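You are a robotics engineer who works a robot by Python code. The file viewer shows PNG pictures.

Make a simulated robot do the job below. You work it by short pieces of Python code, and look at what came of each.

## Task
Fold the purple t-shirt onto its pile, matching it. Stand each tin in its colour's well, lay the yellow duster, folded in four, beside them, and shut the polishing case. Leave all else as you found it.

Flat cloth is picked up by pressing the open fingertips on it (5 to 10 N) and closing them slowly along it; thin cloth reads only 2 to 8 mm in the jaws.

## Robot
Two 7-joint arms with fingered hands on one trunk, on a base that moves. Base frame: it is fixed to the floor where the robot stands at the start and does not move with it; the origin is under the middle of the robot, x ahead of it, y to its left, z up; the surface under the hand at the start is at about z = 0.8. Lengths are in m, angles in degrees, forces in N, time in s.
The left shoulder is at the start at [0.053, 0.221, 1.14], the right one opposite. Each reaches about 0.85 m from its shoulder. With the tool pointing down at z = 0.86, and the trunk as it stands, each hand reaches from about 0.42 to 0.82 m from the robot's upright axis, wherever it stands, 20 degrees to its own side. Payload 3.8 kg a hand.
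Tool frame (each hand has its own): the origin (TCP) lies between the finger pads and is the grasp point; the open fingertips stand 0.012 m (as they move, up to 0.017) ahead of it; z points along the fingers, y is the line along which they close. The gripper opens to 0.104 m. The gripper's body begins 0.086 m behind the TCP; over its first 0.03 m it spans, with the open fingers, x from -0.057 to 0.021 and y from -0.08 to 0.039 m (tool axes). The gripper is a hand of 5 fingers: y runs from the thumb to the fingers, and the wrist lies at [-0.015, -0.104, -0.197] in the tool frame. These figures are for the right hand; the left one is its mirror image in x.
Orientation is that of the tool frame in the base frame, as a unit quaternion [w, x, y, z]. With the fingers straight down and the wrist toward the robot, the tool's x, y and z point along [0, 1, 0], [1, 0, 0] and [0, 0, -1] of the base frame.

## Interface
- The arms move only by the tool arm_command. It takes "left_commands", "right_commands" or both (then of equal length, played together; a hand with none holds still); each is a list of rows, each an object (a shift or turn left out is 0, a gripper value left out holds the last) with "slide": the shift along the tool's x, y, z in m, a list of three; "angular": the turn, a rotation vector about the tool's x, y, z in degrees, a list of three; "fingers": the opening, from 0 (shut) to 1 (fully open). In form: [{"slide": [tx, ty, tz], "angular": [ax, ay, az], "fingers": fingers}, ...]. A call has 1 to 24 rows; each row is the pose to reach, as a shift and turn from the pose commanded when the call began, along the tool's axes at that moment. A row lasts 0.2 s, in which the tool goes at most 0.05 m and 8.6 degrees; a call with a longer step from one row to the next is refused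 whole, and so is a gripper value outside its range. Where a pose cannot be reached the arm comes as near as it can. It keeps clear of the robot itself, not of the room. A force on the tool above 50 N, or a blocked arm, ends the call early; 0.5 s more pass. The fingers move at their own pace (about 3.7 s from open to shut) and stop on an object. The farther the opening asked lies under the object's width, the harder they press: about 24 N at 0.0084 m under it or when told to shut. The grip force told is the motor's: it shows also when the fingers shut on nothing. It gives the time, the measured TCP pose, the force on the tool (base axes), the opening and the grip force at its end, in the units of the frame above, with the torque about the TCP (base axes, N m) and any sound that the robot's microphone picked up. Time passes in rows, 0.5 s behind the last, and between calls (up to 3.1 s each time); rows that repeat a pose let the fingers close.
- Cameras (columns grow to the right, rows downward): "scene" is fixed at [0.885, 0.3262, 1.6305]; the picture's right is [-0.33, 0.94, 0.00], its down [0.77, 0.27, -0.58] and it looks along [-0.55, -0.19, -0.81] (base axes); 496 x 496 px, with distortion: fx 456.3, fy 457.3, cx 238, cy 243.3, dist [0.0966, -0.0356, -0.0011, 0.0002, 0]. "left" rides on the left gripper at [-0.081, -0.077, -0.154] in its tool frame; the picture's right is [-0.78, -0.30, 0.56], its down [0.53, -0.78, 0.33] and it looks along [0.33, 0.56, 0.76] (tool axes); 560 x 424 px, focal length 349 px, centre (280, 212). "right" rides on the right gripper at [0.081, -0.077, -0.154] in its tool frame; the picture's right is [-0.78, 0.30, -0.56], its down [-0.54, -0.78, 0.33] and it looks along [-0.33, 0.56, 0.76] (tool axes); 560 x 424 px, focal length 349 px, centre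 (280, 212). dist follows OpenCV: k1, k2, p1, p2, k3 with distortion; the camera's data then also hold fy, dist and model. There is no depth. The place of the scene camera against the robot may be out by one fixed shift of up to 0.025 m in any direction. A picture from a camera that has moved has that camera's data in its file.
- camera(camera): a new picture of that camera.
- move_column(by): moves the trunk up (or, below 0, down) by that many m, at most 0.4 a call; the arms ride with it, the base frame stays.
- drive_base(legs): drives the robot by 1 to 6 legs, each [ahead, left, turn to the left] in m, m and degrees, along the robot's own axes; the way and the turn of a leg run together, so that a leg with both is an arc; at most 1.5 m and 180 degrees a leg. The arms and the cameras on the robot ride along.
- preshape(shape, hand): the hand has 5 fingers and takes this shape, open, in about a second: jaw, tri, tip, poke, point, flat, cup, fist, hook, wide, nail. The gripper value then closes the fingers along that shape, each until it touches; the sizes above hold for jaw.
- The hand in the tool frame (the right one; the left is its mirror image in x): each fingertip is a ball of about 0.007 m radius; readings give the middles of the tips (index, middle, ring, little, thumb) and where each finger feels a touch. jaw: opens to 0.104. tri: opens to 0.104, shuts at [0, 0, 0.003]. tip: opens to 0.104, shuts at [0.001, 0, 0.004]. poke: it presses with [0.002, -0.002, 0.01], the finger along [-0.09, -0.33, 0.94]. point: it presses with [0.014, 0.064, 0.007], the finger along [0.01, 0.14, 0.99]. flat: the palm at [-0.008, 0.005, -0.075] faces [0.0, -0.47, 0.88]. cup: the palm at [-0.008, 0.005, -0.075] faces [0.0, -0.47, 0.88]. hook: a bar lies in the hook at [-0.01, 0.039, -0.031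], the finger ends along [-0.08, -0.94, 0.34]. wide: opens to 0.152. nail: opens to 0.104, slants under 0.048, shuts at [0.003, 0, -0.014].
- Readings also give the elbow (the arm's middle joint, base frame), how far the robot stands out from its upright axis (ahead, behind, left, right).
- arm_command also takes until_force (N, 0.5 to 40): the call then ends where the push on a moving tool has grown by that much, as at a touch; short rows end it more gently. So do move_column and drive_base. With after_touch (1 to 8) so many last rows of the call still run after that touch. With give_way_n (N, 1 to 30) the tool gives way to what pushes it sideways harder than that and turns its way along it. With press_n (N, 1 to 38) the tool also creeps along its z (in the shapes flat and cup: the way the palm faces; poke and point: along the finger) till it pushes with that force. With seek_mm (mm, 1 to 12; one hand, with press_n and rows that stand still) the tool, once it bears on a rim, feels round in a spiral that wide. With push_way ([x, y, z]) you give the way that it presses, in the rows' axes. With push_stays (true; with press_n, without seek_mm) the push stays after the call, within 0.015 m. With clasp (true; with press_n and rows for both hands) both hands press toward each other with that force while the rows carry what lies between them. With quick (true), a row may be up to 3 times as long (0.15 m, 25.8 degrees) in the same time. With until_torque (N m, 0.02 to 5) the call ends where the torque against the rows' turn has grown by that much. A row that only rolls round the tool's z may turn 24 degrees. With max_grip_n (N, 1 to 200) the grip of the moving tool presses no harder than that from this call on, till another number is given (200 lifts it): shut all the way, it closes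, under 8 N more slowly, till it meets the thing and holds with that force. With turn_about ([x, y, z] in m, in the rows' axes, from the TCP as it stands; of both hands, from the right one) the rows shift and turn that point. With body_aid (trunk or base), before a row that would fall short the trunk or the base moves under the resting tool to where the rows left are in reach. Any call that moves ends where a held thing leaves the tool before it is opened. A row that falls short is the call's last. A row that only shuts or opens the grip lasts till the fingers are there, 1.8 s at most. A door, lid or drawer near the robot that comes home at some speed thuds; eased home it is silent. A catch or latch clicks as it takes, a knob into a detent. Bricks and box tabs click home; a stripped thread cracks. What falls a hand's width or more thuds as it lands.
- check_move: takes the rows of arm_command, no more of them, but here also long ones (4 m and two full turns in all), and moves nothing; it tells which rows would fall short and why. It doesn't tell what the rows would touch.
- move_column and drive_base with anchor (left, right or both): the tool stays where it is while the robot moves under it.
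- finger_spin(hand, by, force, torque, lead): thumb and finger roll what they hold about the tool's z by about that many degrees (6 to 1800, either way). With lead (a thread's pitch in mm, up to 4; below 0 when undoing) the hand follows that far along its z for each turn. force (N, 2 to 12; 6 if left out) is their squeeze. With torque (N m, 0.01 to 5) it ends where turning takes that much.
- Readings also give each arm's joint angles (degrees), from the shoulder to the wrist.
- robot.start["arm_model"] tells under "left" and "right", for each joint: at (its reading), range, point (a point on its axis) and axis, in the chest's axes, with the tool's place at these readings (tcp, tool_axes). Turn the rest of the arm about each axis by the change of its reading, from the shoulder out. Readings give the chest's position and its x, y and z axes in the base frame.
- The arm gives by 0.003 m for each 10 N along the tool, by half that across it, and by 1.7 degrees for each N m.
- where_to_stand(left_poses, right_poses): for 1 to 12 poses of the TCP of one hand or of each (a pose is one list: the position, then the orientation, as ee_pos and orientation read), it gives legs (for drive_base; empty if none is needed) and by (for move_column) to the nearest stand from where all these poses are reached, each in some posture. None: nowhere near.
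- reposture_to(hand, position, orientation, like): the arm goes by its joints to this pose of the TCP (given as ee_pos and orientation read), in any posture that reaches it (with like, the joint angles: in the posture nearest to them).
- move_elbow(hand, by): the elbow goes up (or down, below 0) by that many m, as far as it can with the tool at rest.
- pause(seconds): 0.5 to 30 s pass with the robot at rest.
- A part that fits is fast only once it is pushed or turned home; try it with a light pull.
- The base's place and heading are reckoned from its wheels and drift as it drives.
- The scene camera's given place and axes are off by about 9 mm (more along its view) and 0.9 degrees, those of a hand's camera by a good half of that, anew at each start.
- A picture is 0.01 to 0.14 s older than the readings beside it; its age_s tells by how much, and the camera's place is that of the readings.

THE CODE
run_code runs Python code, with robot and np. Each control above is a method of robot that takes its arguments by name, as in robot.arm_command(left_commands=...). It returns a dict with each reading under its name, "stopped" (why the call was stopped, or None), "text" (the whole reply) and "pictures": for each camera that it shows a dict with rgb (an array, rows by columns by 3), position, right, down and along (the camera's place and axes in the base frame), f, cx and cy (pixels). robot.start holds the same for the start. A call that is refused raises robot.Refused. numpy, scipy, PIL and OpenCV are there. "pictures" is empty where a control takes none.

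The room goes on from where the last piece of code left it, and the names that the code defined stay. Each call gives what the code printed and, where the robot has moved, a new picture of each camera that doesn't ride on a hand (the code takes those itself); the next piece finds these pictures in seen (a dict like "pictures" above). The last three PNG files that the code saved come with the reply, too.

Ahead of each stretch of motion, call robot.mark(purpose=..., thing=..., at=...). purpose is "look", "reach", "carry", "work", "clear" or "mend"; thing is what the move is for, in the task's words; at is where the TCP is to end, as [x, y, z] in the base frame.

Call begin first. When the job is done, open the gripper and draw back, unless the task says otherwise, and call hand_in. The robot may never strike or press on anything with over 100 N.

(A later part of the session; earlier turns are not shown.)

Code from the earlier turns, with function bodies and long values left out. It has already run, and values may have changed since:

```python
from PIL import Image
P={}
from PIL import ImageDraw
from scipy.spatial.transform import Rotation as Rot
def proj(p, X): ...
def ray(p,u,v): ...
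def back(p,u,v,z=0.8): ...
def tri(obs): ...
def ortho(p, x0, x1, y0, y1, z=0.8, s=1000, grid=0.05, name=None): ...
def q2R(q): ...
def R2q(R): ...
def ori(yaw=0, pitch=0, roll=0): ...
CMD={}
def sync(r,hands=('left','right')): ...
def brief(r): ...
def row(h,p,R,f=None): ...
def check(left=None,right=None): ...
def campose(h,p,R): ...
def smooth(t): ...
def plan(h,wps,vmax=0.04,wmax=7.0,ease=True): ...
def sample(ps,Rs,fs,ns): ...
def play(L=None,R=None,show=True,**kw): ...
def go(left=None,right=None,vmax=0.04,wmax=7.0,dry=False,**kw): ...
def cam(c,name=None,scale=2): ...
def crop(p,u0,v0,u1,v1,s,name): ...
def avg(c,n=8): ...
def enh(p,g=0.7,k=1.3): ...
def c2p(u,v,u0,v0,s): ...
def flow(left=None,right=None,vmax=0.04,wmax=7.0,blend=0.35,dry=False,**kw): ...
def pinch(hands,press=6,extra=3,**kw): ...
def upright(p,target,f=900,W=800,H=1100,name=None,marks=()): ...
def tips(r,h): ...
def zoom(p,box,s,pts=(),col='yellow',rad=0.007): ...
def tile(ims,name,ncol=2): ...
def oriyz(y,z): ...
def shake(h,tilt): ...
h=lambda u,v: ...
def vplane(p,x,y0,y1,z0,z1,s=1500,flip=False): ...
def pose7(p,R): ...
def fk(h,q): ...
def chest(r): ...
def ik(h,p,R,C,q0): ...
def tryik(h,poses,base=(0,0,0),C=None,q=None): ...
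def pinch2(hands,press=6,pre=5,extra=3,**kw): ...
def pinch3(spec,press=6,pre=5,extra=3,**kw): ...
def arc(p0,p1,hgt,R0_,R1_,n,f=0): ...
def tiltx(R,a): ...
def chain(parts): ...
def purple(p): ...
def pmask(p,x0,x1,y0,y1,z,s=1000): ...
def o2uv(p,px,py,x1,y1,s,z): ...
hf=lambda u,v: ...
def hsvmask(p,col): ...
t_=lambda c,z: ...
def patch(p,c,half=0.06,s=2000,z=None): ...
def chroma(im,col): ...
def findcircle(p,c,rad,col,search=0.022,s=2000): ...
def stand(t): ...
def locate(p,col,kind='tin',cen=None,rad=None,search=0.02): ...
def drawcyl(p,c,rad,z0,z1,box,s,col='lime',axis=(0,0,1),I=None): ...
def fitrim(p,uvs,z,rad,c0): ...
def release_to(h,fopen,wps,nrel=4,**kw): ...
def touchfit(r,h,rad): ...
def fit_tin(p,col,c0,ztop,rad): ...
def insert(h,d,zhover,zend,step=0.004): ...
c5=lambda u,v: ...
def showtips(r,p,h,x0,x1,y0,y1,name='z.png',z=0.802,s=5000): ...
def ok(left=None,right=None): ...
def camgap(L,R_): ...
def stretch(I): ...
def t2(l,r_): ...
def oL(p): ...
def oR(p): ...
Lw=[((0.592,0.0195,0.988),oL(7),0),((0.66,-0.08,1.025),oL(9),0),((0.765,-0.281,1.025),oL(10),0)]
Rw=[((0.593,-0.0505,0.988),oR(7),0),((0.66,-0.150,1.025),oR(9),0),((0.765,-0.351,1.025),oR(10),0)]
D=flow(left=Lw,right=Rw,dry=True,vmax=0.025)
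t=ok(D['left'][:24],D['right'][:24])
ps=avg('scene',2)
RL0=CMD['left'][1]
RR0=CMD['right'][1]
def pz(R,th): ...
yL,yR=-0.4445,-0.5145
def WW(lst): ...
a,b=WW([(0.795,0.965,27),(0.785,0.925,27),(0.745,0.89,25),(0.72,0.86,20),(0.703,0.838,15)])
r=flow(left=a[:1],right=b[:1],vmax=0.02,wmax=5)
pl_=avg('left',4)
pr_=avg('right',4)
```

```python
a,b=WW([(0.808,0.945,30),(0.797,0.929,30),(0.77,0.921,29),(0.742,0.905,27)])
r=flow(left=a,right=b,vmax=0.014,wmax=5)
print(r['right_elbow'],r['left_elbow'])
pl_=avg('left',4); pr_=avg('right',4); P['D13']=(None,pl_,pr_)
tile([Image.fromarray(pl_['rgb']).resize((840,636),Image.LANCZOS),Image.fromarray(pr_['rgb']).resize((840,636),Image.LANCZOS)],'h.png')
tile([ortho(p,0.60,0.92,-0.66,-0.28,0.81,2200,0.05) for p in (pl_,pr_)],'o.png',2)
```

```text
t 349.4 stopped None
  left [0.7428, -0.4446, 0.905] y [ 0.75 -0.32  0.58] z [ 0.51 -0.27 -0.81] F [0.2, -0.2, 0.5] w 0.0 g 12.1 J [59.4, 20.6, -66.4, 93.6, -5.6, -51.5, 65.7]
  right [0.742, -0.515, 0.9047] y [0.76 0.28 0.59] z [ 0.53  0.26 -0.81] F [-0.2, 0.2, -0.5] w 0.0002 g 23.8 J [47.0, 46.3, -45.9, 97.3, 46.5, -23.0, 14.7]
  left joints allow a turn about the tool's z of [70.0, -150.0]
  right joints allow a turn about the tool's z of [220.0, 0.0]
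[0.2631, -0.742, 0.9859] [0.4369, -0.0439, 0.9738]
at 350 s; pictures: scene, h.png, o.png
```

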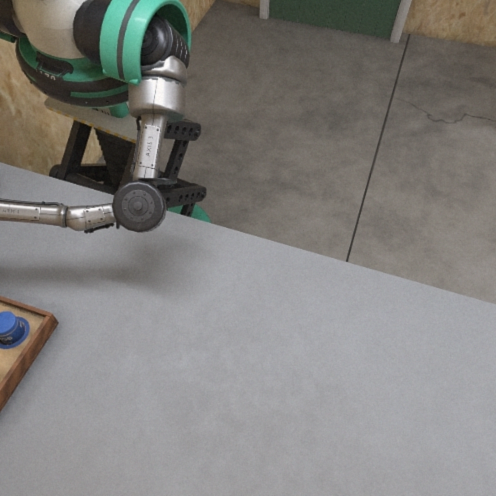

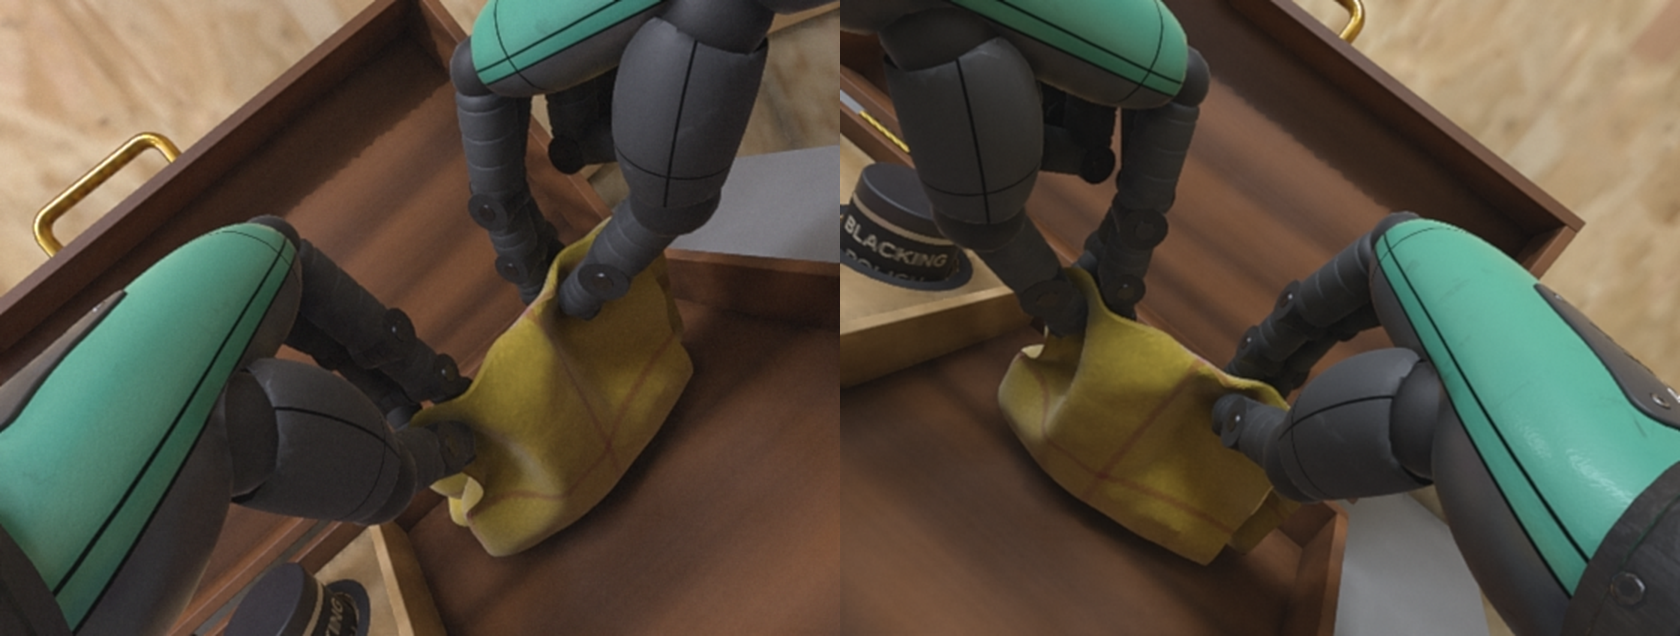

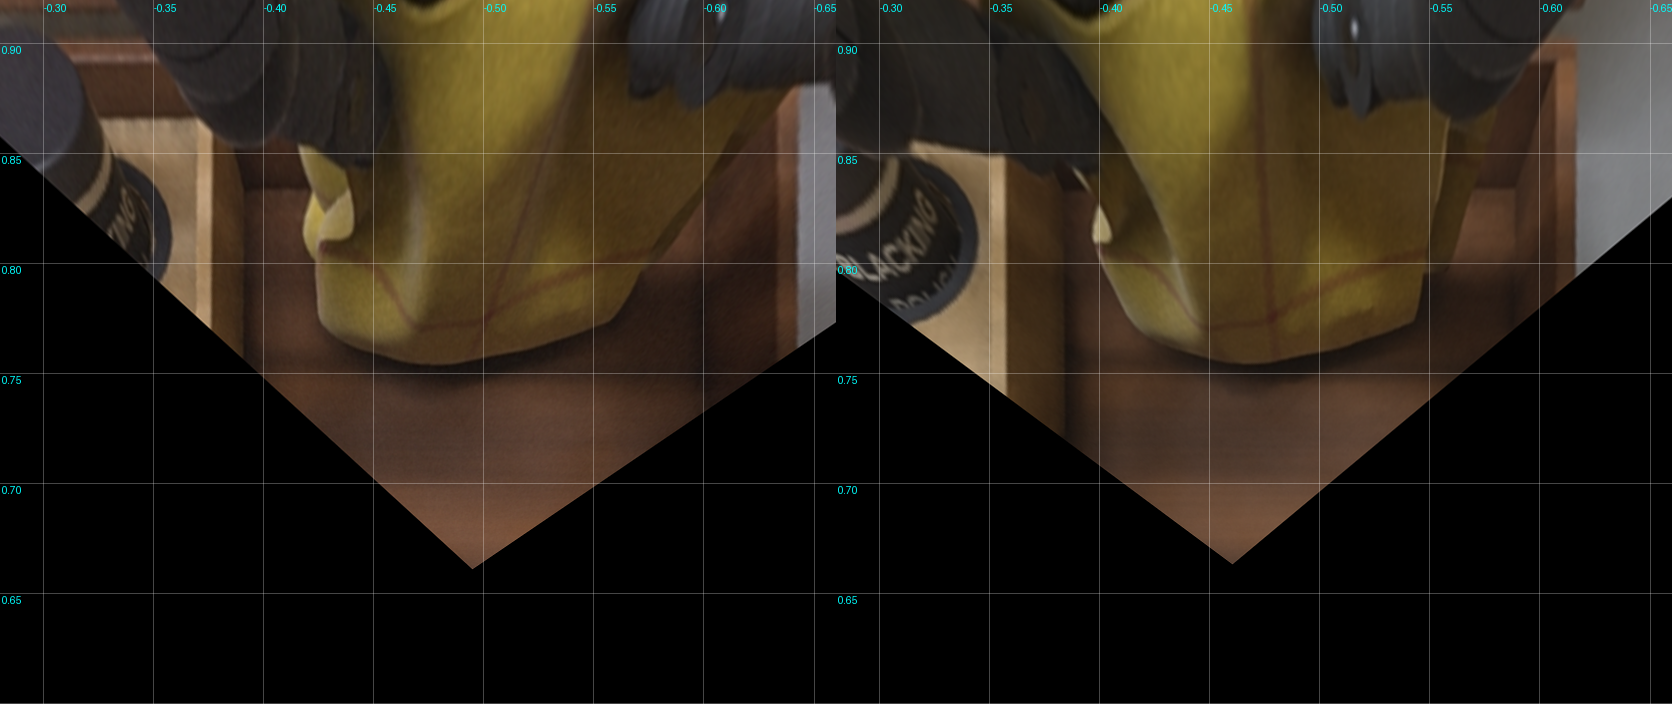

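```python
a,b=WW([(0.717,0.878,23),(0.702,0.852,19),(0.695,0.835,15)])
r=flow(left=a,right=b,vmax=0.014,wmax=5)
print(r['right_elbow'],r['left_elbow'])
pl_=avg('left',6); pr_=avg('right',6); P['D14']=(None,pl_,pr_)
def br(p,g=0.7,sz=(840,636)): return Image.fromarray((255*(p['rgb']/255.)**g).astype(np.uint8)).resize(sz,Image.LANCZOS)
tile([br(pl_),br(pr_)],'h.png')
```

```text
t 351.7 stopped None
  left [0.6958, -0.4451, 0.835] y [ 0.85 -0.32  0.41] z [ 0.33 -0.27 -0.9 ] F [0.0, -0.1, 1.2] w 0.0 g 11.8 J [54.5, 20.9, -67.8, 94.8, 1.1, -54.4, 66.3]
  right [0.6949, -0.5153, 0.835] y [0.86 0.28 0.42] z [ 0.35  0.27 -0.9 ] F [-0.1, 0.3, 0.1] w 0.0002 g 23.3 J [43.6, 49.7, -49.5, 99.6, 49.4, -27.7, 17.7]
  left joints allow a turn about the tool's z of [50.0, -100.0]
  right joints allow a turn about the tool's z of [160.0, -10.0]
[0.2451, -0.7519, 0.986] [0.4219, -0.041, 0.956]
at 352 s; pictures: scene, h.png
```

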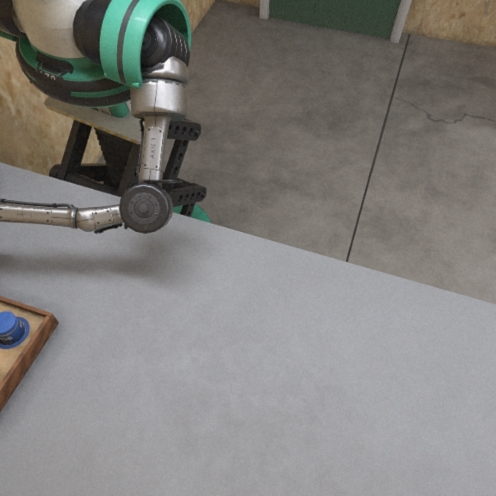

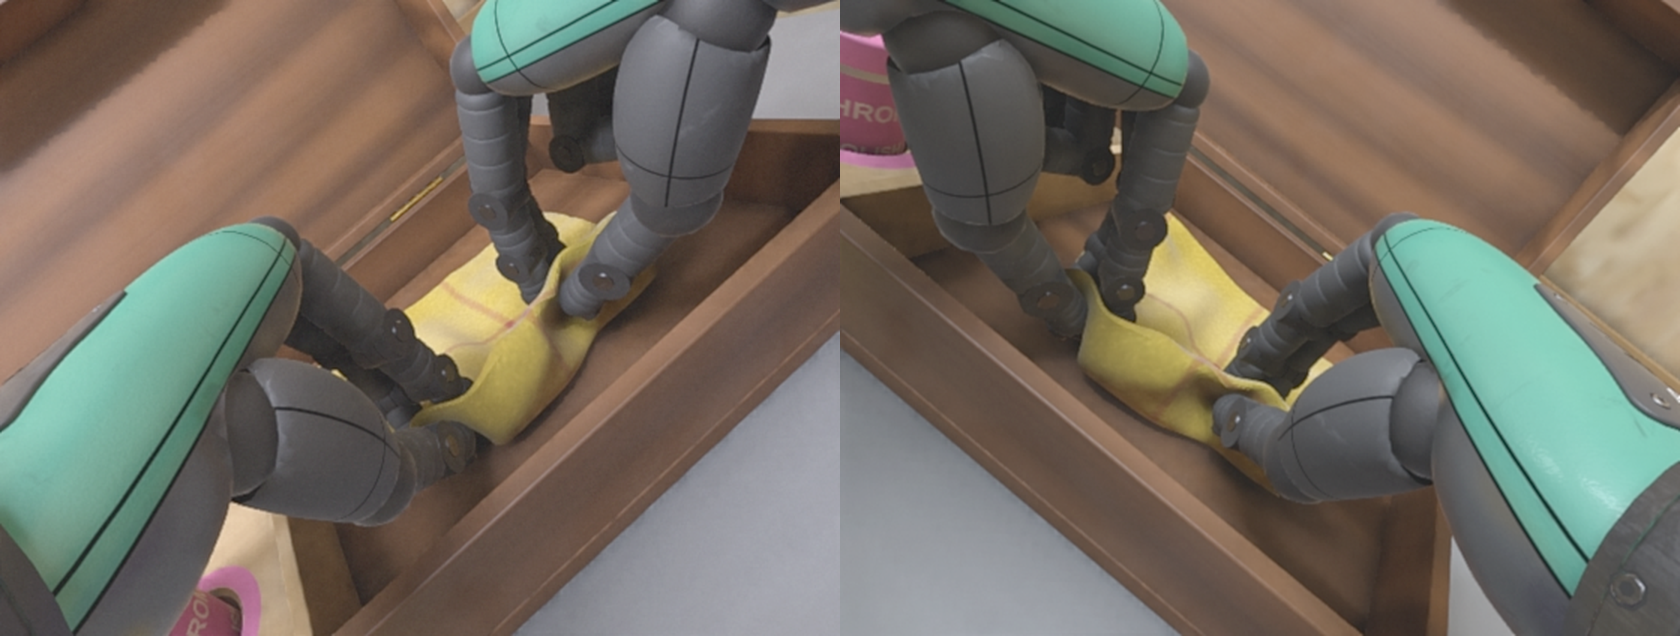

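```python
ims=[]
for k,i,box in [('D11',1,(20,105,180,235)),('D12',1,(30,115,190,245)),('D13',1,(5,70,165,200)),('D11',2,(200,0,360,130)),('D12',2,(190,0,350,130)),('D10',1,(170,0,330,130))]:
    p=P[k][i]; I=Image.fromarray(p['rgb']).crop(box).resize((640,520),Image.LANCZOS); D_=ImageDraw.Draw(I)
    for u in range((box[0]//20+1)*20,box[2],20): D_.line([((u-box[0]+.5)*4,0),((u-box[0]+.5)*4,8)],fill=(0,255,255)); D_.text(((u-box[0])*4,10),str(u),fill=(0,0,255))
    for v in range((box[1]//20+1)*20,box[3],20): D_.line([(0,(v-box[1]+.5)*4),(8,(v-box[1]+.5)*4)],fill=(0,255,255)); D_.text((10,(v-box[1])*4),str(v),fill=(0,0,255))
    ims.append(I); print(k,i,np.round(p['position'],3))
tile(ims,'z.png',3)
```

```text
D11 1 [ 0.649 -0.452  1.177]
D12 1 [ 0.624 -0.452  1.048]
D13 1 [ 0.571 -0.452  0.988]
D11 2 [ 0.65  -0.502  1.176]
D12 2 [ 0.624 -0.504  1.047]
D10 1 [ 0.65  -0.289  1.177]
at 352 s; pictures: z.png
```

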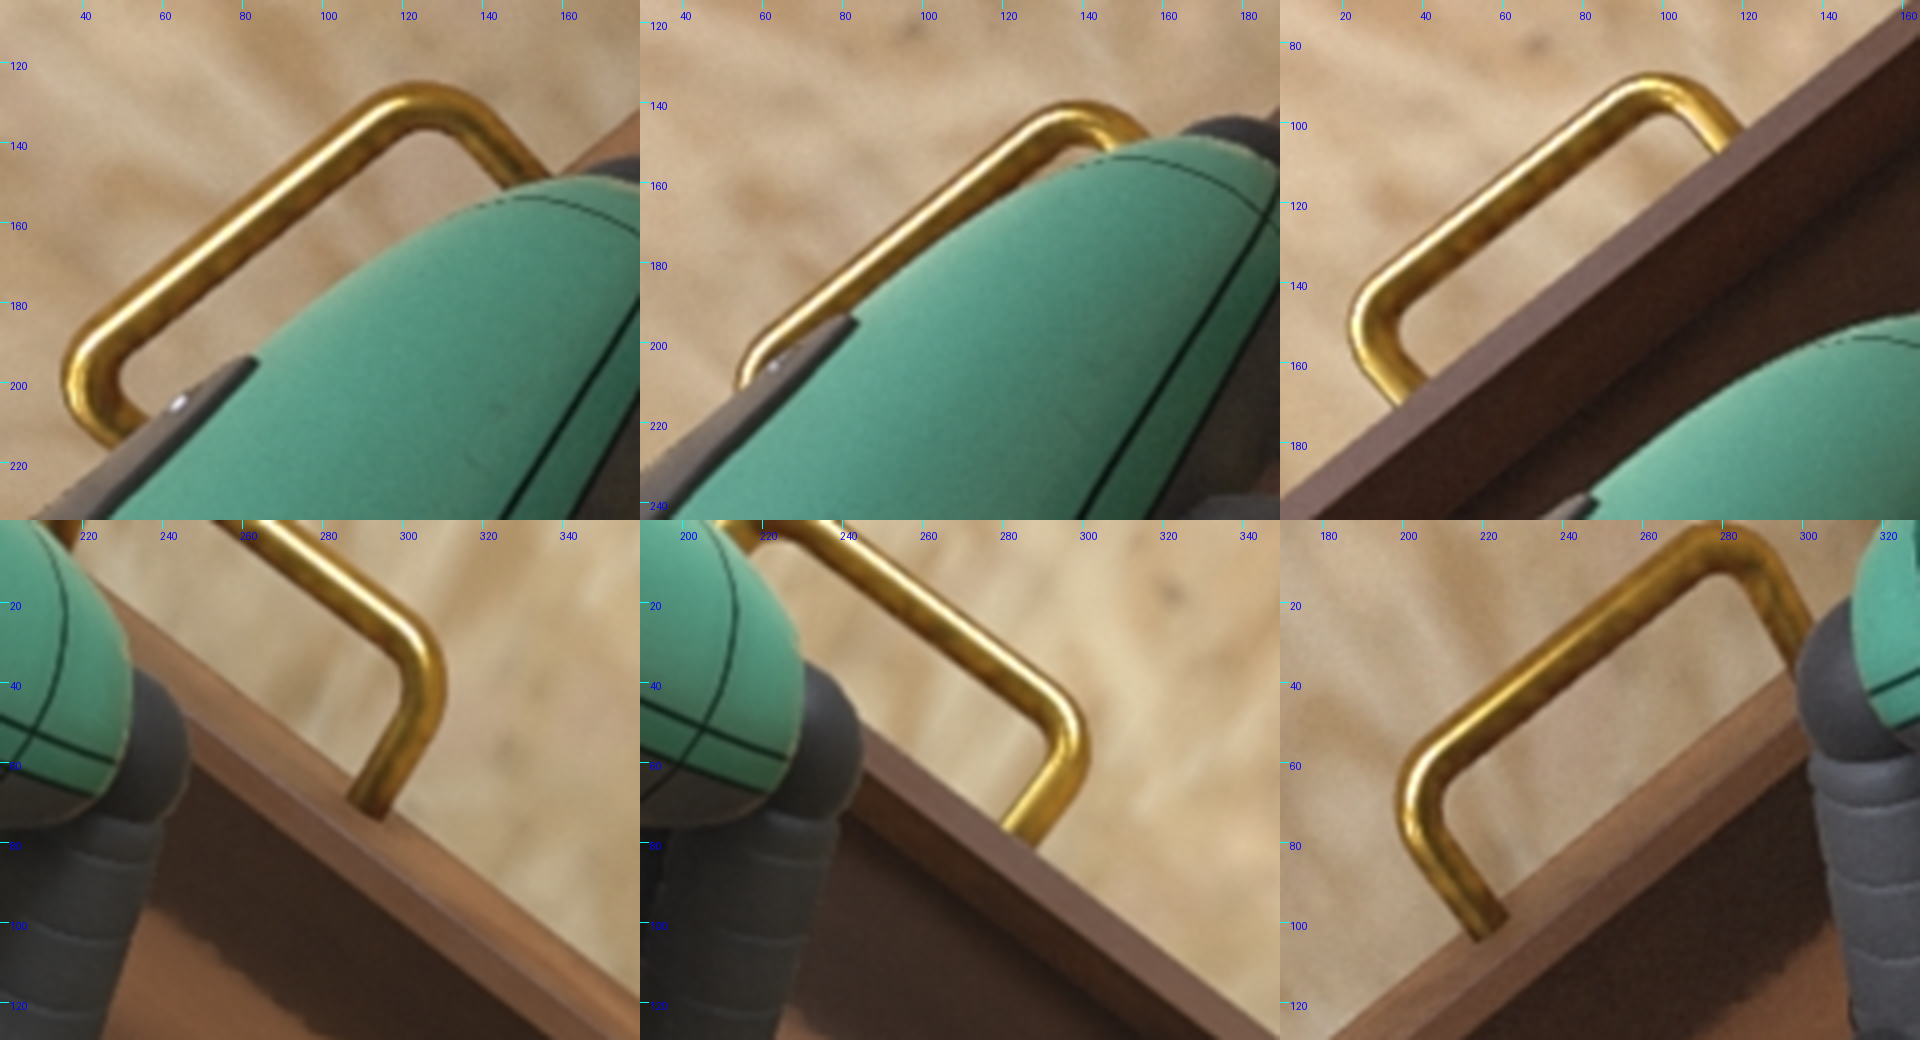

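```python
l11,l12,l13,l14=[P[k][1] for k in('D11','D12','D13','D14')]; r11,r12,r13,r14=[P[k][2] for k in('D11','D12','D13','D14')]
print('right corner L',tri([(l11,125,130.5),(l12,139.5,145),(l13,98.5,93)]))
print('left corner L',tri([(l11,42,199),(l13,28,150)]))
print('right corner R',tri([(r11,305,40),(r12,296,55),(r13,(1358-840)/1.5,15/1.5)]))
print('right corner all',tri([(l11,125,130.5),(l12,139.5,145),(l13,98.5,93),(r11,305,40),(r12,296,55)]))
# side view of rays: lines along y project to points in x-z
def xz_lines(obs):
    A=[];b=[]
    for p,(u1,v1),(u2,v2) in obs:
        n=np.cross(ray(p,u1,v1),ray(p,u2,v2)); n/=np.linalg.norm(n); o=np.asarray(p['position'])
        A.append([n[0],n[2]]); b.append(n@o-n[1]*(-0.40))
    A=np.array(A);b=np.array(b); x=np.linalg.lstsq(A,b,rcond=None)[0]; return np.round(x,4),np.round(A@x-b,4)
print('bar',xz_lines([(l11,(55,182),(112,136)),(l12,(85,184),(125,151)),(l13,(38,137),(88,97)),(r11,(265,5),(298,29)),(r12,(235,4),(287,42))]))
print('rim outer edge',xz_lines([(r11,(246,52),(358,129)),(r12,(244,53),(350,129)),(l13,(5,191),(158,71))]))
print('foot R',back(r11,291,71,1.045),back(r11,291,71,1.05),back(r11,291,71,1.04))
```

```text
right corner L (array([ 0.93780315, -0.42301154,  1.06963161]), [array([ 0.3, -0.2]), array([-1. ,  0.5]), array([ 0.7, -0.3])])
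left corner L (array([ 0.93717471, -0.3410765 ,  1.06817162]), [array([ 0.8, -0.6]), array([-0.8,  0.4])])
right corner R (array([ 0.93243458, -0.41620412,  1.06416372]), [array([0., 0.]), array([0.3, 0.4]), array([-0.3, -0.4])])
right corner all (array([ 0.92773645, -0.42139533,  1.06792219]), [array([2.7, 7.1]), array([-2.6,  3.5]), array([-1.9,  0.9]), array([4.8, 0.7]), array([ 6.9, -1.2])])
bar (array([0.933 , 1.0705]), array([ 0.0033,  0.0017,  0.0005, -0.003 , -0.0025]))
rim outer edge (array([0.8945, 1.0439]), array([ 0.0009, -0.0028,  0.002 ]))
foot R [ 0.91386825 -0.42300884  1.045     ] [ 0.90379706 -0.42603823  1.05      ] [ 0.92393945 -0.41997946  1.04      ]
at 352 s; pictures: none, as the robot has not moved
```

```python
HG=np.array([0.848,0.843]); BAR=np.array([0.933,1.069]); RAD=np.linalg.norm(BAR-HG); A0=np.degrees(np.arctan2(*(BAR-HG)[::-1]))
print(RAD,A0)
def barpos(da,y=-0.380):
    a=np.radians(A0+da); return np.array([HG[0]+RAD*np.cos(a),y,HG[1]+RAD*np.sin(a)])
for h in('left','right'):
  for yaw in ((-10,) if h=='left' else (0,)):
    for p0,p1 in((25,50),(35,50),(45,50),(55,50),(65,50)):
        p=CMD[h][0]
        W=[(p+[0,0,0.12],CMD[h][1]),((0.80,-0.38 if h=='left' else -0.5,1.11),ori(yaw,p0))]+[(barpos(d),ori(yaw,p0+(p1-p0)*d/103)) for d in(0,15,30,45,60,75,90,103)]
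        o='right' if h=='left' else 'left'
        po=np.array([0.6,-0.62,1.05]) if o=='right' else np.array([0.6,-0.1,1.05])
        W2=[(CMD[o][0]+[0,0,0.12],CMD[o][1])]+[(po,ori(0,10))]*9
        t=ok(**{h:W,o:W2}); print(h,yaw,p0,p1,'OK' if t.startswith('every') else t[:420].replace('\n',' | '))
```

```text
0.24145600013252932 69.38840871976393
left -10 25 50 OK
left -10 35 50 OK
left -10 45 50 OK
left -10 55 50 OK
left -10 65 50 OK
right 0 25 50 right hand would fall short: row 3 (row 3: the arm is stretched; short by 0.01 m and 0.0 degrees; the last pose is in reach with the trunk moved by 0.05 m; with body_aid the robot looks for a place from which the rows are in reach) | left fingertips at the last pose, as now bent (base frame): [[0.603, -0.11, 1.047], [0.599, -0.09, 1.046], [0.584, -0.075, 1.114], [0.581, -0.063, 1.119], [0.59, -0.102, 1.044]] | right fing
right 0 35 50 OK
right 0 45 50 OK
right 0 55 50 OK
right 0 65 50 OK
at 352 s; pictures: scene
```

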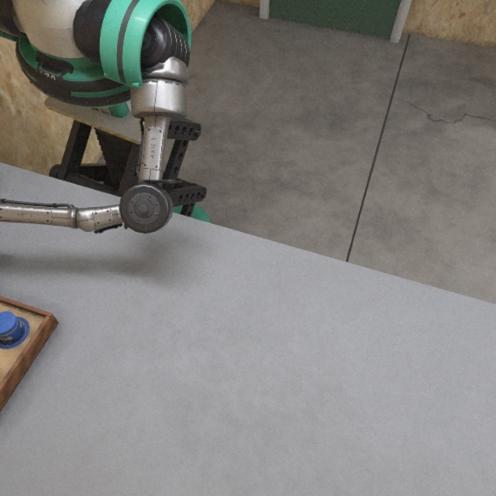

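```python
robot.mark(purpose='clear',thing='yellow duster',at=[0.72,-0.53,0.98])
def W3(lst): return [(np.array([x+0.001,yL+dy,z]),pz(RL0,th),f) for x,z,th,dy,f in lst],[(np.array([x,yR-dy,z]),pz(RR0,th),f) for x,z,th,dy,f in lst]
a,b=W3([(0.696,0.835,14,0,0.2),(0.697,0.836,12,0,0.2),(0.696,0.839,9,0,0.2),(0.691,0.846,6,0,0.2),(0.685,0.858,3,0.001,0.2),(0.684,0.878,0,0.003,0.2),(0.69,0.905,-2,0.008,0.2),(0.70,0.932,-4,0.014,0.2),(0.71,0.955,-5,0.02,0.2),(0.715,0.965,-5,0.022,0.2)])
r=play(a,b)
pl_=avg('left',6); pr_=avg('right',6); P['D15']=(None,pl_,pr_)
tile([br(pl_,0.8),br(pr_,0.8)],'h.png')
tile([ortho(p,0.60,0.88,-0.64,-0.34,0.815,2800,0.05) for p in (pl_,pr_)],'o.png',2)
```

```text
t 354.2 stopped None
  left [0.7159, -0.4227, 0.9656] y [ 0.94 -0.32  0.1 ] z [ 0.01 -0.27 -0.96] F [0.4, 0.3, 0.5] w 0.0211 g 0.2 J [71.4, 19.3, -55.5, 90.2, 41.2, -73.0, 49.8]
  right [0.7151, -0.5368, 0.965] y [0.95 0.29 0.09] z [ 0.01  0.27 -0.96] F [0.0, -0.2, -0.1] w 0.0231 g 0.0 J [68.6, 43.2, -47.3, 87.5, 73.7, -65.2, 11.6]
  left joints allow a turn about the tool's z of [100.0, -100.0]
  right joints allow a turn about the tool's z of [140.0, -80.0]
at 354 s; pictures: scene, h.png, o.png
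```

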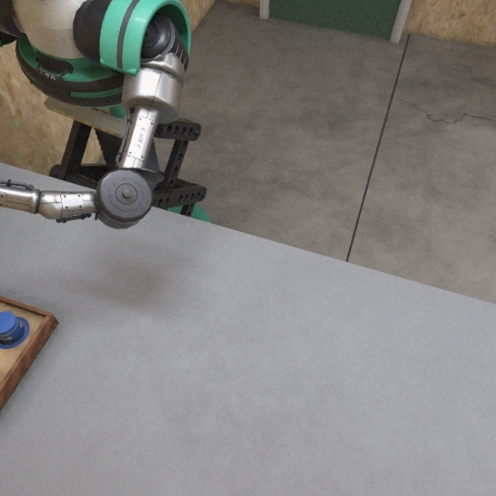

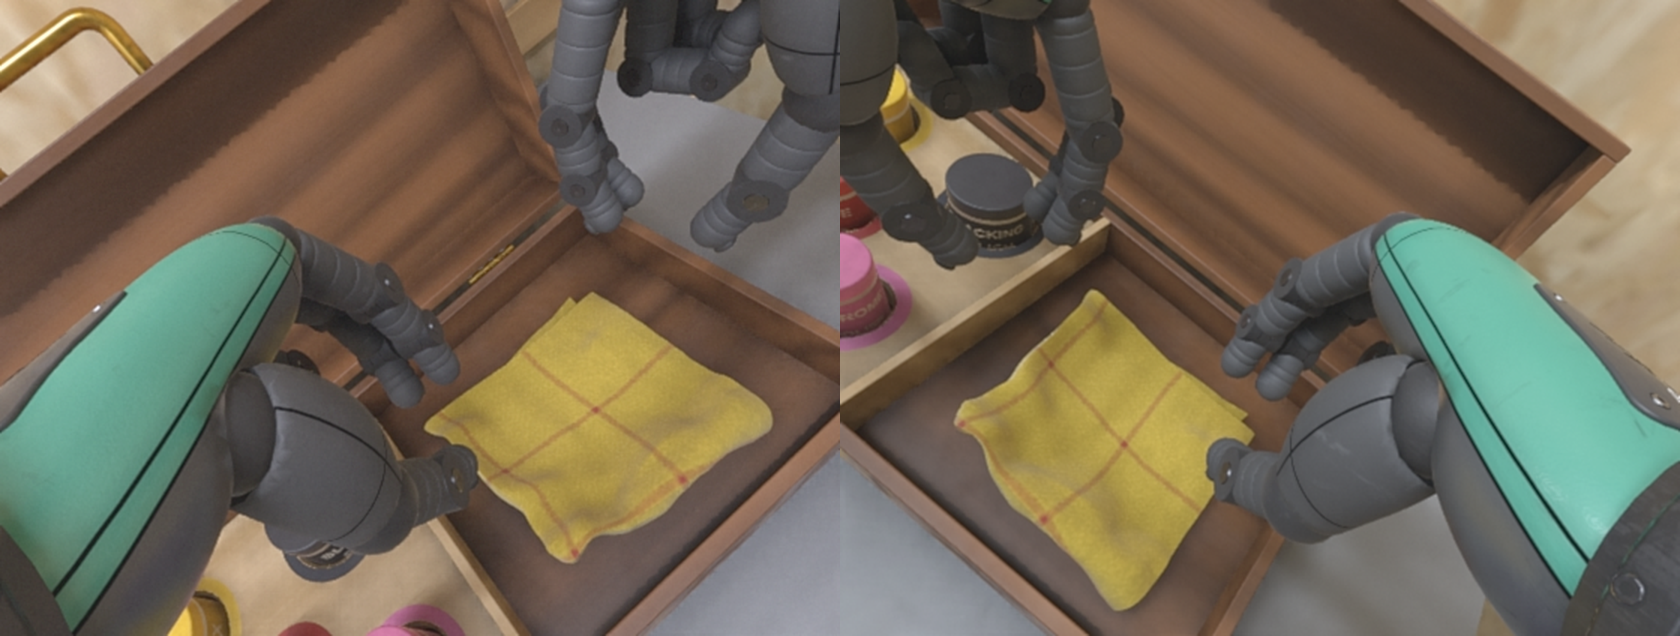

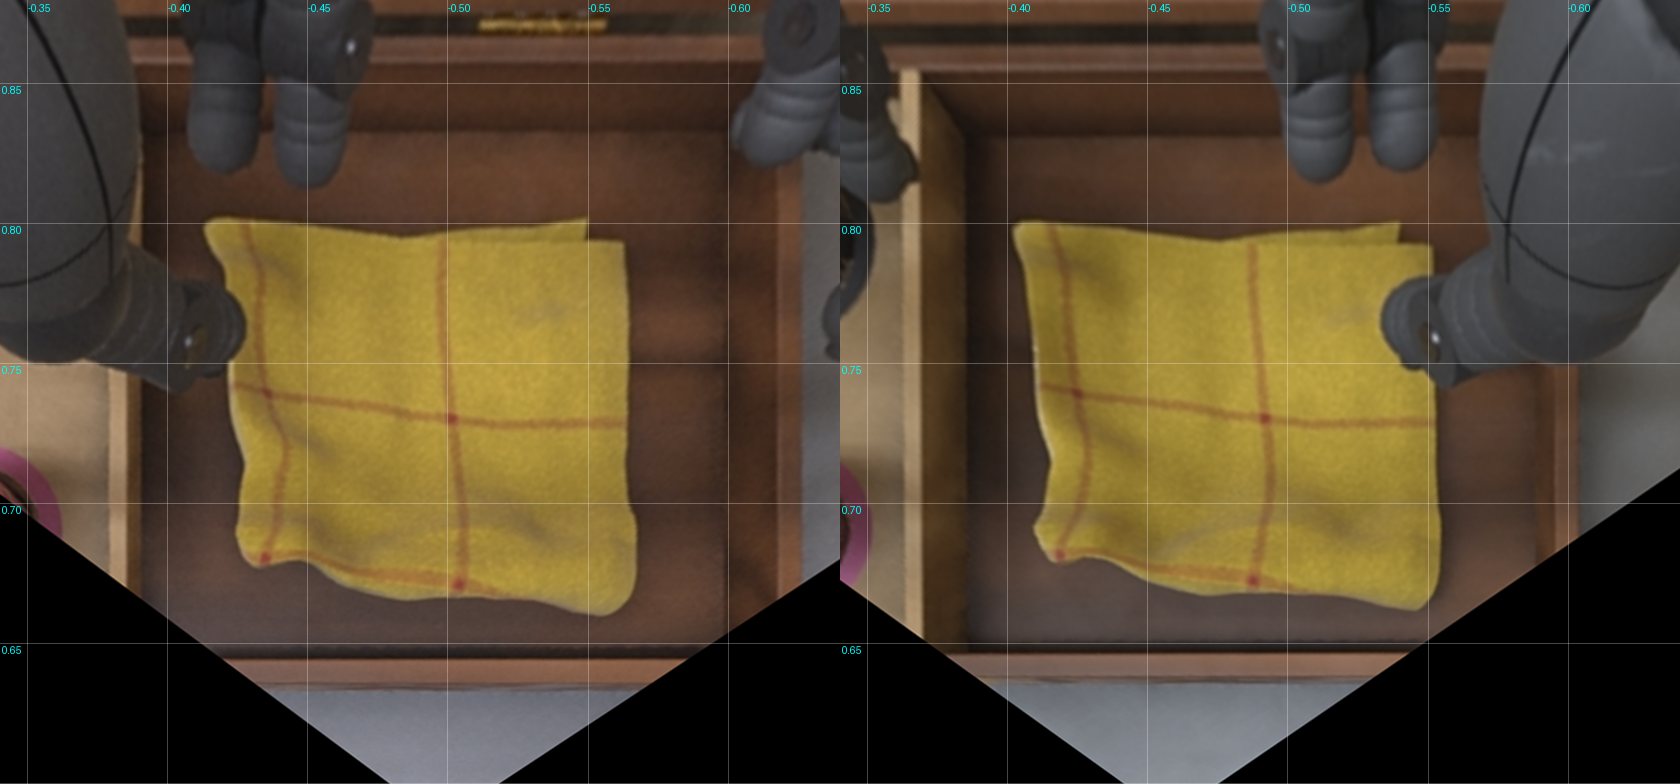

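```python
print(r['right_elbow'],r['stands out'])
RH0=ori(-8,28); zt=RH0.apply([0,0,1])
pre=barpos(0)-0.045*zt
Lw=[((0.765,-0.395,1.06),ori(-14,15,-7),0.3),((0.85,-0.375,1.125),ori(-9,25,-1),0.3),(pre,RH0,0.3)]
Rw=[((0.695,-0.545,1.02),oR(6),0.3),((0.68,-0.552,1.06),oR(7),0.3),((0.675,-0.555,1.08),oR(8),0.3)]
D=flow(left=Lw,right=Rw,dry=True,vmax=0.035); print(camgap(D['left'],D['right']))
t=ok(D['left'],D['right']); print(t[:300])
if t.startswith('every'):
    robot.mark(purpose='reach',thing='polishing case',at=[float(v) for v in barpos(0)])
    r=play(D['left'],D['right']); print(r['right_elbow'],r['stands out'])
    pl_=avg('left',4); pr_=avg('right',4); P['L0']=(None,pl_,pr_)
    tile([br(pl_,1),br(pr_,1)],'h.png')
```

```text
[0.3209, -0.7379, 1.0469] [0.68, 0.38, 0.37, 0.48]
[0.096, 0.098, 0.103, 0.11, 0.12, 0.134, 0.151, 0.171, 0.196, 0.216, 0.223]
every row is in reach
left fingertips at the last pose, as now bent (base frame): [[0.928, -0.388, 1.113], [0.931, -0.371, 1.113], [0.884, -0.348, 1.154], [0.881, -0.336, 1.16], [0.897, -0.375, 1.097]]
right fingertips at the last pose, as now bent (base frame): [[0.689, -0.541, 1.08], [0.695, -0.55
t 357.0 stopped None
  left [0.9121, -0.3763, 1.1081] y [ 0.88 -0.12  0.47] z [ 0.46 -0.06 -0.89] F [0.3, -0.2, 0.2] w 0.0298 g 0.0 J [94.5, 4.5, -58.8, 47.3, 24.5, -57.6, 42.7]
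  right [0.6751, -0.5553, 1.0793] y [0.95 0.29 0.14] z [ 0.06  0.25 -0.97] F [-0.1, -0.2, -0.1] w 0.0325 g 0.0 J [76.6, 49.8, -42.4, 96.4, 79.1, -74.7, 16.0]
  left joints allow a turn about the tool's z of [50.0, -30.0]
  right joints allow a turn about the tool's z of [150.0, -90.0]
[0.3069, -0.7631, 1.0872] [0.84, 0.38, 0.33, 0.51]
at 357 s; pictures: scene, h.png
```

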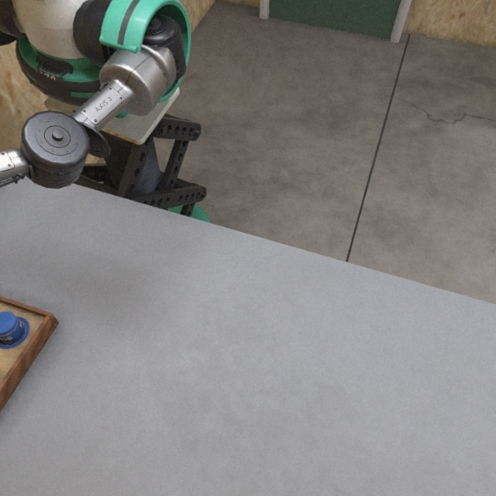

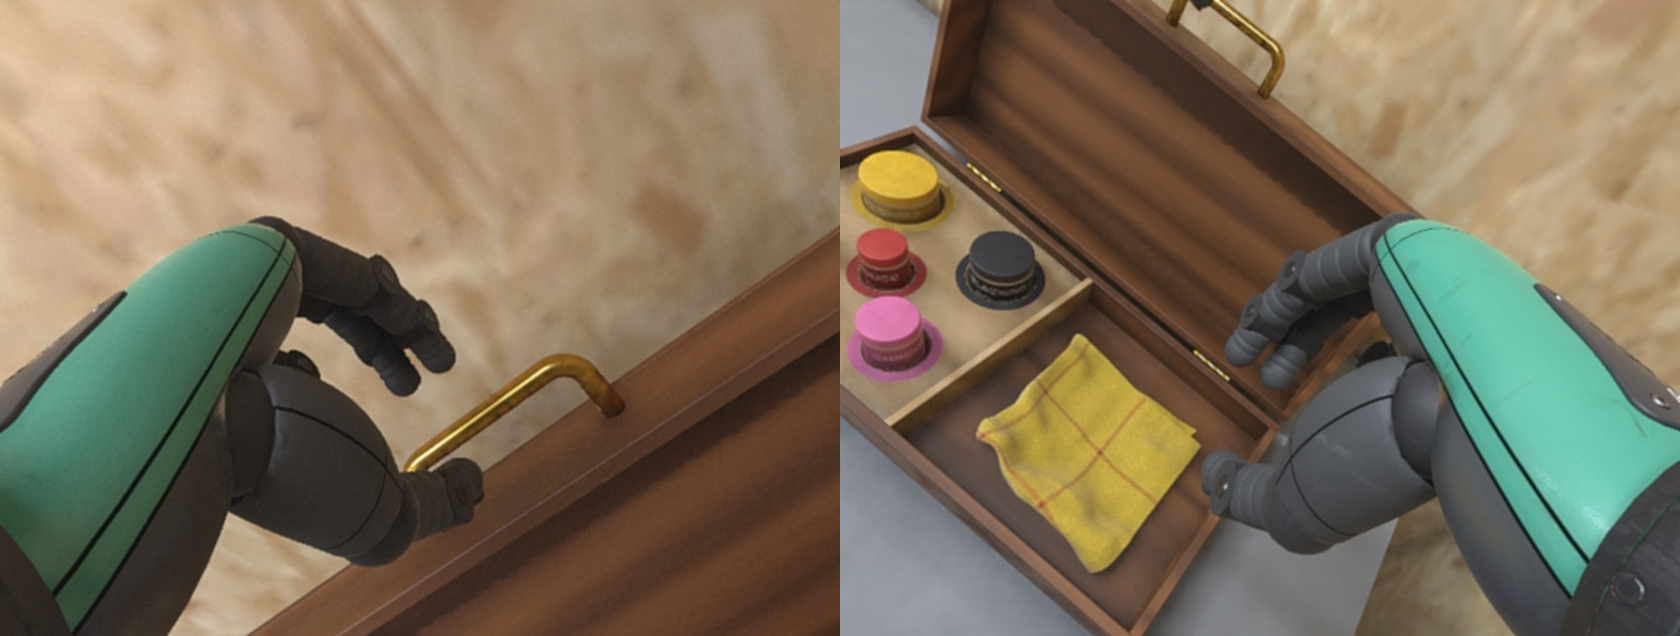

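```python
l0,r0=P['L0'][1:]; l15,r15=P['D15'][1:]
s=1/1.5
print('bar (left cam)',xz_lines([(l11,(55,182),(112,136)),(l13,(38,137),(88,97)),(l0,(425*s,458*s),(540*s,374*s))]))
print('bar (left cam, 2)',xz_lines([(l13,(38,137),(88,97)),(l0,(425*s,458*s),(540*s,374*s))]))
print('right corner',tri([(l11,125,130.5),(l13,98.5,93),(l0,568*s,364*s),(l15,92*s,18*s)]))
print('foot',tri([(l0,612*s,408*s),(r11,291,71),(r0,(1266-840)*s,93*s)]))
# brass hinge on the right side
print('hinge L',tri([(l15,492*s,265*s),(l14,417*s,198*s)]))
print('hinge all',tri([(l15,492*s,265*s),(l14,417*s,198*s),(r0,(1212-840)*s,365*s)]))
for z in(0.84,0.843,0.846): print(z,np.round(back(r0,(1212-840)*s,365*s,z),4),np.round(back(r0,(984-840)*s,178*s,z),4),np.round(back(l15,492*s,265*s,z),4),np.round(back(l14,417*s,198*s,z),4))
I=Image.fromarray(l0['rgb']).resize((1120,848),Image.LANCZOS); D_=ImageDraw.Draw(I)
for y in(-0.40,-0.38,-0.36):
    u,v=proj(l0,barpos(0,y))*2+0.5; D_.ellipse([u-4,v-4,u+4,v+4],outline=(0,0,255))
for t in tips(r,'left')[[0,1,4]]:
    u,v=proj(l0,t)*2+0.5; D_.ellipse([u-4,v-4,u+4,v+4],outline=(255,0,255))
I.save('z.png')
```

```text
bar (left cam) (array([0.937 , 1.0722]), array([ 0.0005, -0.0002, -0.0003]))
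bar (left cam, 2) (array([0.9367, 1.0719]), array([-0.,  0.]))
right corner (array([ 0.93541027, -0.4241146 ,  1.06961717]), [array([ 2. , -0.1]), array([ 1. , -1.4]), array([-4.2,  2.1]), array([-0. , -0.1])])
foot (array([ 0.92080561, -0.42514023,  1.04520265]), [array([-2.7,  9.5]), array([ 5.9, -0.7]), array([1. , 0.6])])
hinge L (array([ 0.84543247, -0.52379051,  0.84398982]), [array([-0.,  0.]), array([ 0., -0.])])
hinge all (array([ 0.84136685, -0.51980076,  0.84813321]), [array([-1.5,  1.9]), array([-4.1, -0.3]), array([2. , 3.5])])
0.84 [ 0.8496 -0.5141  0.84  ] [ 0.8475 -0.2363  0.84  ] [ 0.8487 -0.5252  0.84  ] [ 0.8564 -0.5263  0.84  ]
0.843 [ 0.8474 -0.5143  0.843 ] [ 0.8453 -0.2386  0.843 ] [ 0.8462 -0.5242  0.843 ] [ 0.8481 -0.5244  0.843 ]
0.846 [ 0.8453 -0.5145  0.846 ] [ 0.8432 -0.2409  0.846 ] [ 0.8438 -0.5232  0.846 ] [ 0.8399 -0.5224  0.846 ]
at 357 s; pictures: z.png
```

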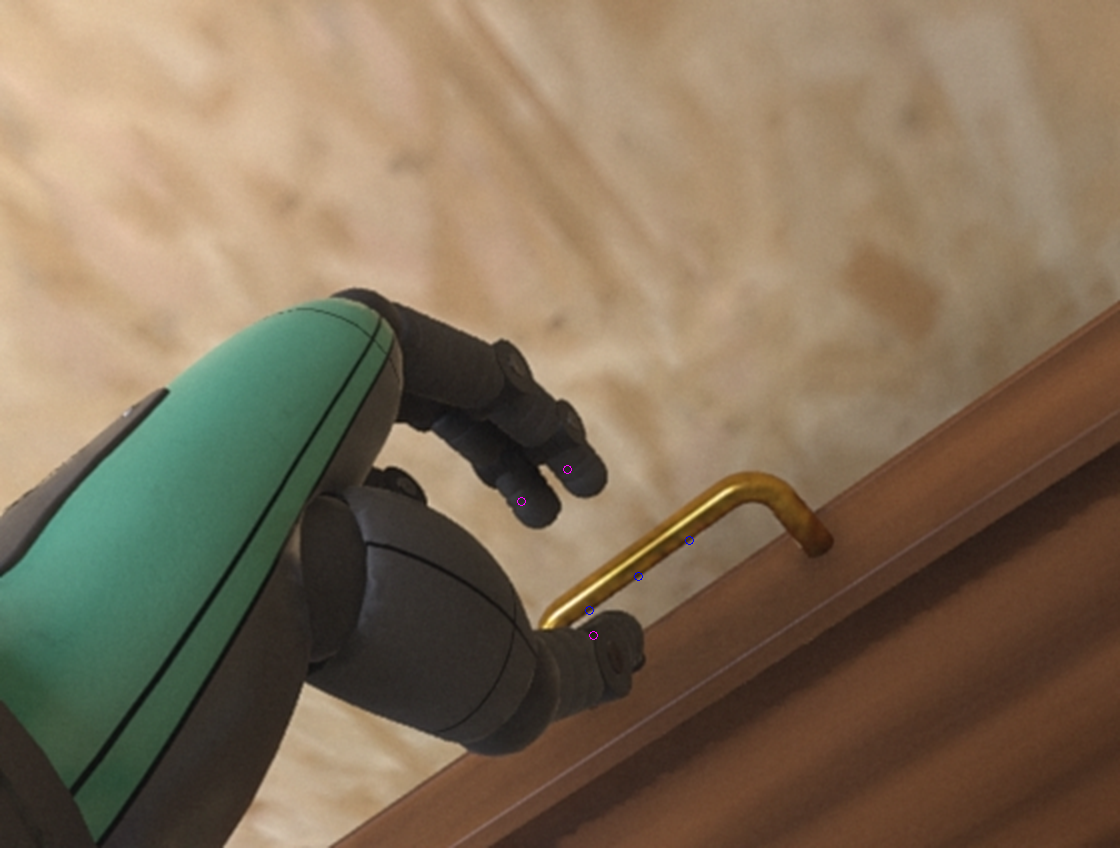

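```python
HG=np.array([0.8485,0.845]); BAR=np.array([0.9385,1.0745]); RAD=np.linalg.norm(BAR-HG); A0=np.degrees(np.arctan2(*(BAR-HG)[::-1])); print(RAD,A0)
def barpos(da,y=-0.378):
    a=np.radians(A0+da); return np.array([HG[0]+RAD*np.cos(a),y,HG[1]+RAD*np.sin(a)])
RH0=ori(-5,28); zt=RH0.apply([0,0,1]); g=barpos(0)+0.002*zt
D=flow(left=[(g-0.025*zt,RH0,0.3),(g,RH0,0.3)],dry=True,vmax=0.018)['left']
t=ok(D,None); print(t[:200])
r=play(D,None)
pl_=avg('left',3); pr_=avg('right',3)
tile([Image.fromarray(pl_['rgb'][170:380,180:460]).resize((840,630),Image.LANCZOS),Image.fromarray(pr_['rgb'][0:140,160:347]).resize((840,630),Image.LANCZOS)],'h.png')
```

```text
0.2465162266464421 68.58703052512826
every row is in reach
left fingertips at the last pose, as now bent (base frame): [[0.961, -0.389, 1.08], [0.962, -0.371, 1.08], [0.91, -0.35, 1.118], [0.906, -0.339, 1.123], [0.92, -0.376, 1.059]]
t 358.3 stopped None
  left [0.9396, -0.378, 1.0724] y [ 0.88 -0.08  0.47] z [ 0.47 -0.04 -0.88] F [0.0, 0.2, 0.6] w 0.0298 g 0.1 J [97.0, -2.9, -65.1, 29.4, 25.7, -48.1, 45.8]
  right [0.6751, -0.5552, 1.0791] y [0.95 0.29 0.14] z [ 0.06  0.25 -0.97] F [0.1, -0.2, -0.2] w 0.0325 g 0.2 J [76.6, 49.8, -42.4, 96.4, 79.1, -74.6, 16.0]
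  left joints allow a turn about the tool's z of [30.0, -10.0]
at 358 s; pictures: scene, h.png
```

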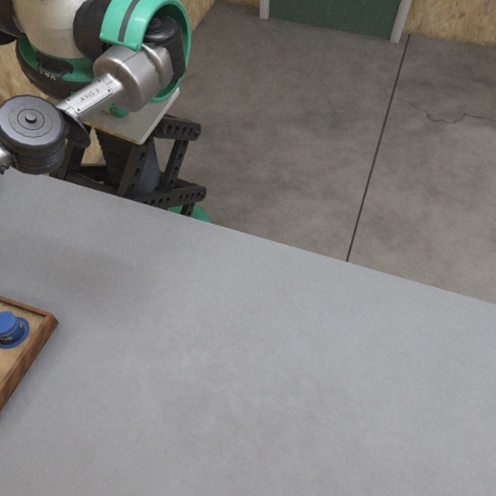

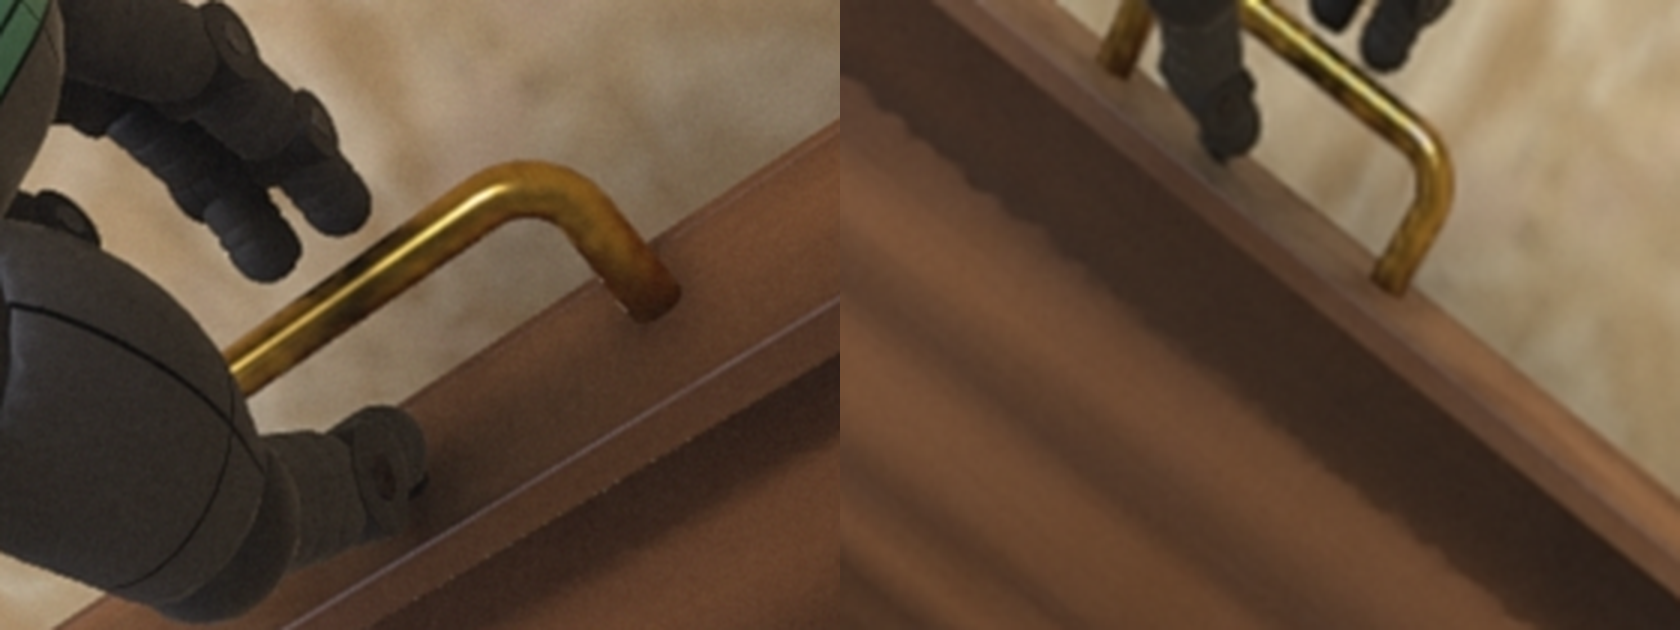

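```python
robot.mark(purpose='work',thing='polishing case',at=[float(v) for v in barpos(103)])
pL,RL=CMD['left']
r=play([(pL,RL,0.0)]*2,None,max_grip_n=16)
print(r['left_fingertips'],r.get('left_touch'),r['left_moment'])
pl_=avg('left',3); pr_=avg('right',3)
tile([Image.fromarray(pl_['rgb'][170:380,180:460]).resize((840,630),Image.LANCZOS),Image.fromarray(pr_['rgb'][0:140,160:347]).resize((840,630),Image.LANCZOS)],'h.png')
```

```text
t 360.6 stopped None
  left [0.9404, -0.3778, 1.0697] y [ 0.88 -0.08  0.47] z [ 0.47 -0.04 -0.88] F [-1.7, 0.2, -0.4] w 0.0013 g 16.1 J [96.8, -2.9, -65.1, 29.4, 25.5, -48.0, 46.0]
  right [0.6755, -0.555, 1.079] y [0.95 0.29 0.14] z [ 0.06  0.25 -0.97] F [-0.1, -0.4, -0.1] w 0.0325 g 0.1 J [76.6, 49.9, -42.4, 96.5, 79.1, -74.7, 16.1]
  left_mean force [-0.14, 0.14, 0.5]
  left_touch [[-0.0093, 0.0043, -0.0022], [0.0088, 0.0023, -0.0017], None, None, [0.0006, -0.0047, -0.0031]]
  right_mean force [-0.02, -0.31, -0.15]
  left joints allow a turn about the tool's z of [30.0, -10.0]
[[-0.0094, 0.0079, 0.004], [0.0086, 0.0045, 0.0035], [0.0249, -0.0065, -0.062], [0.036, -0.0063, -0.0685], [0.0003, -0.0065, 0.0022]] [[-0.0093, 0.0043, -0.0022], [0.0088, 0.0023, -0.0017], None, None, [0.0006, -0.0047, -0.0031]] [-0.04, 0.04, -0.01]
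at 361 s; pictures: scene, h.png
```

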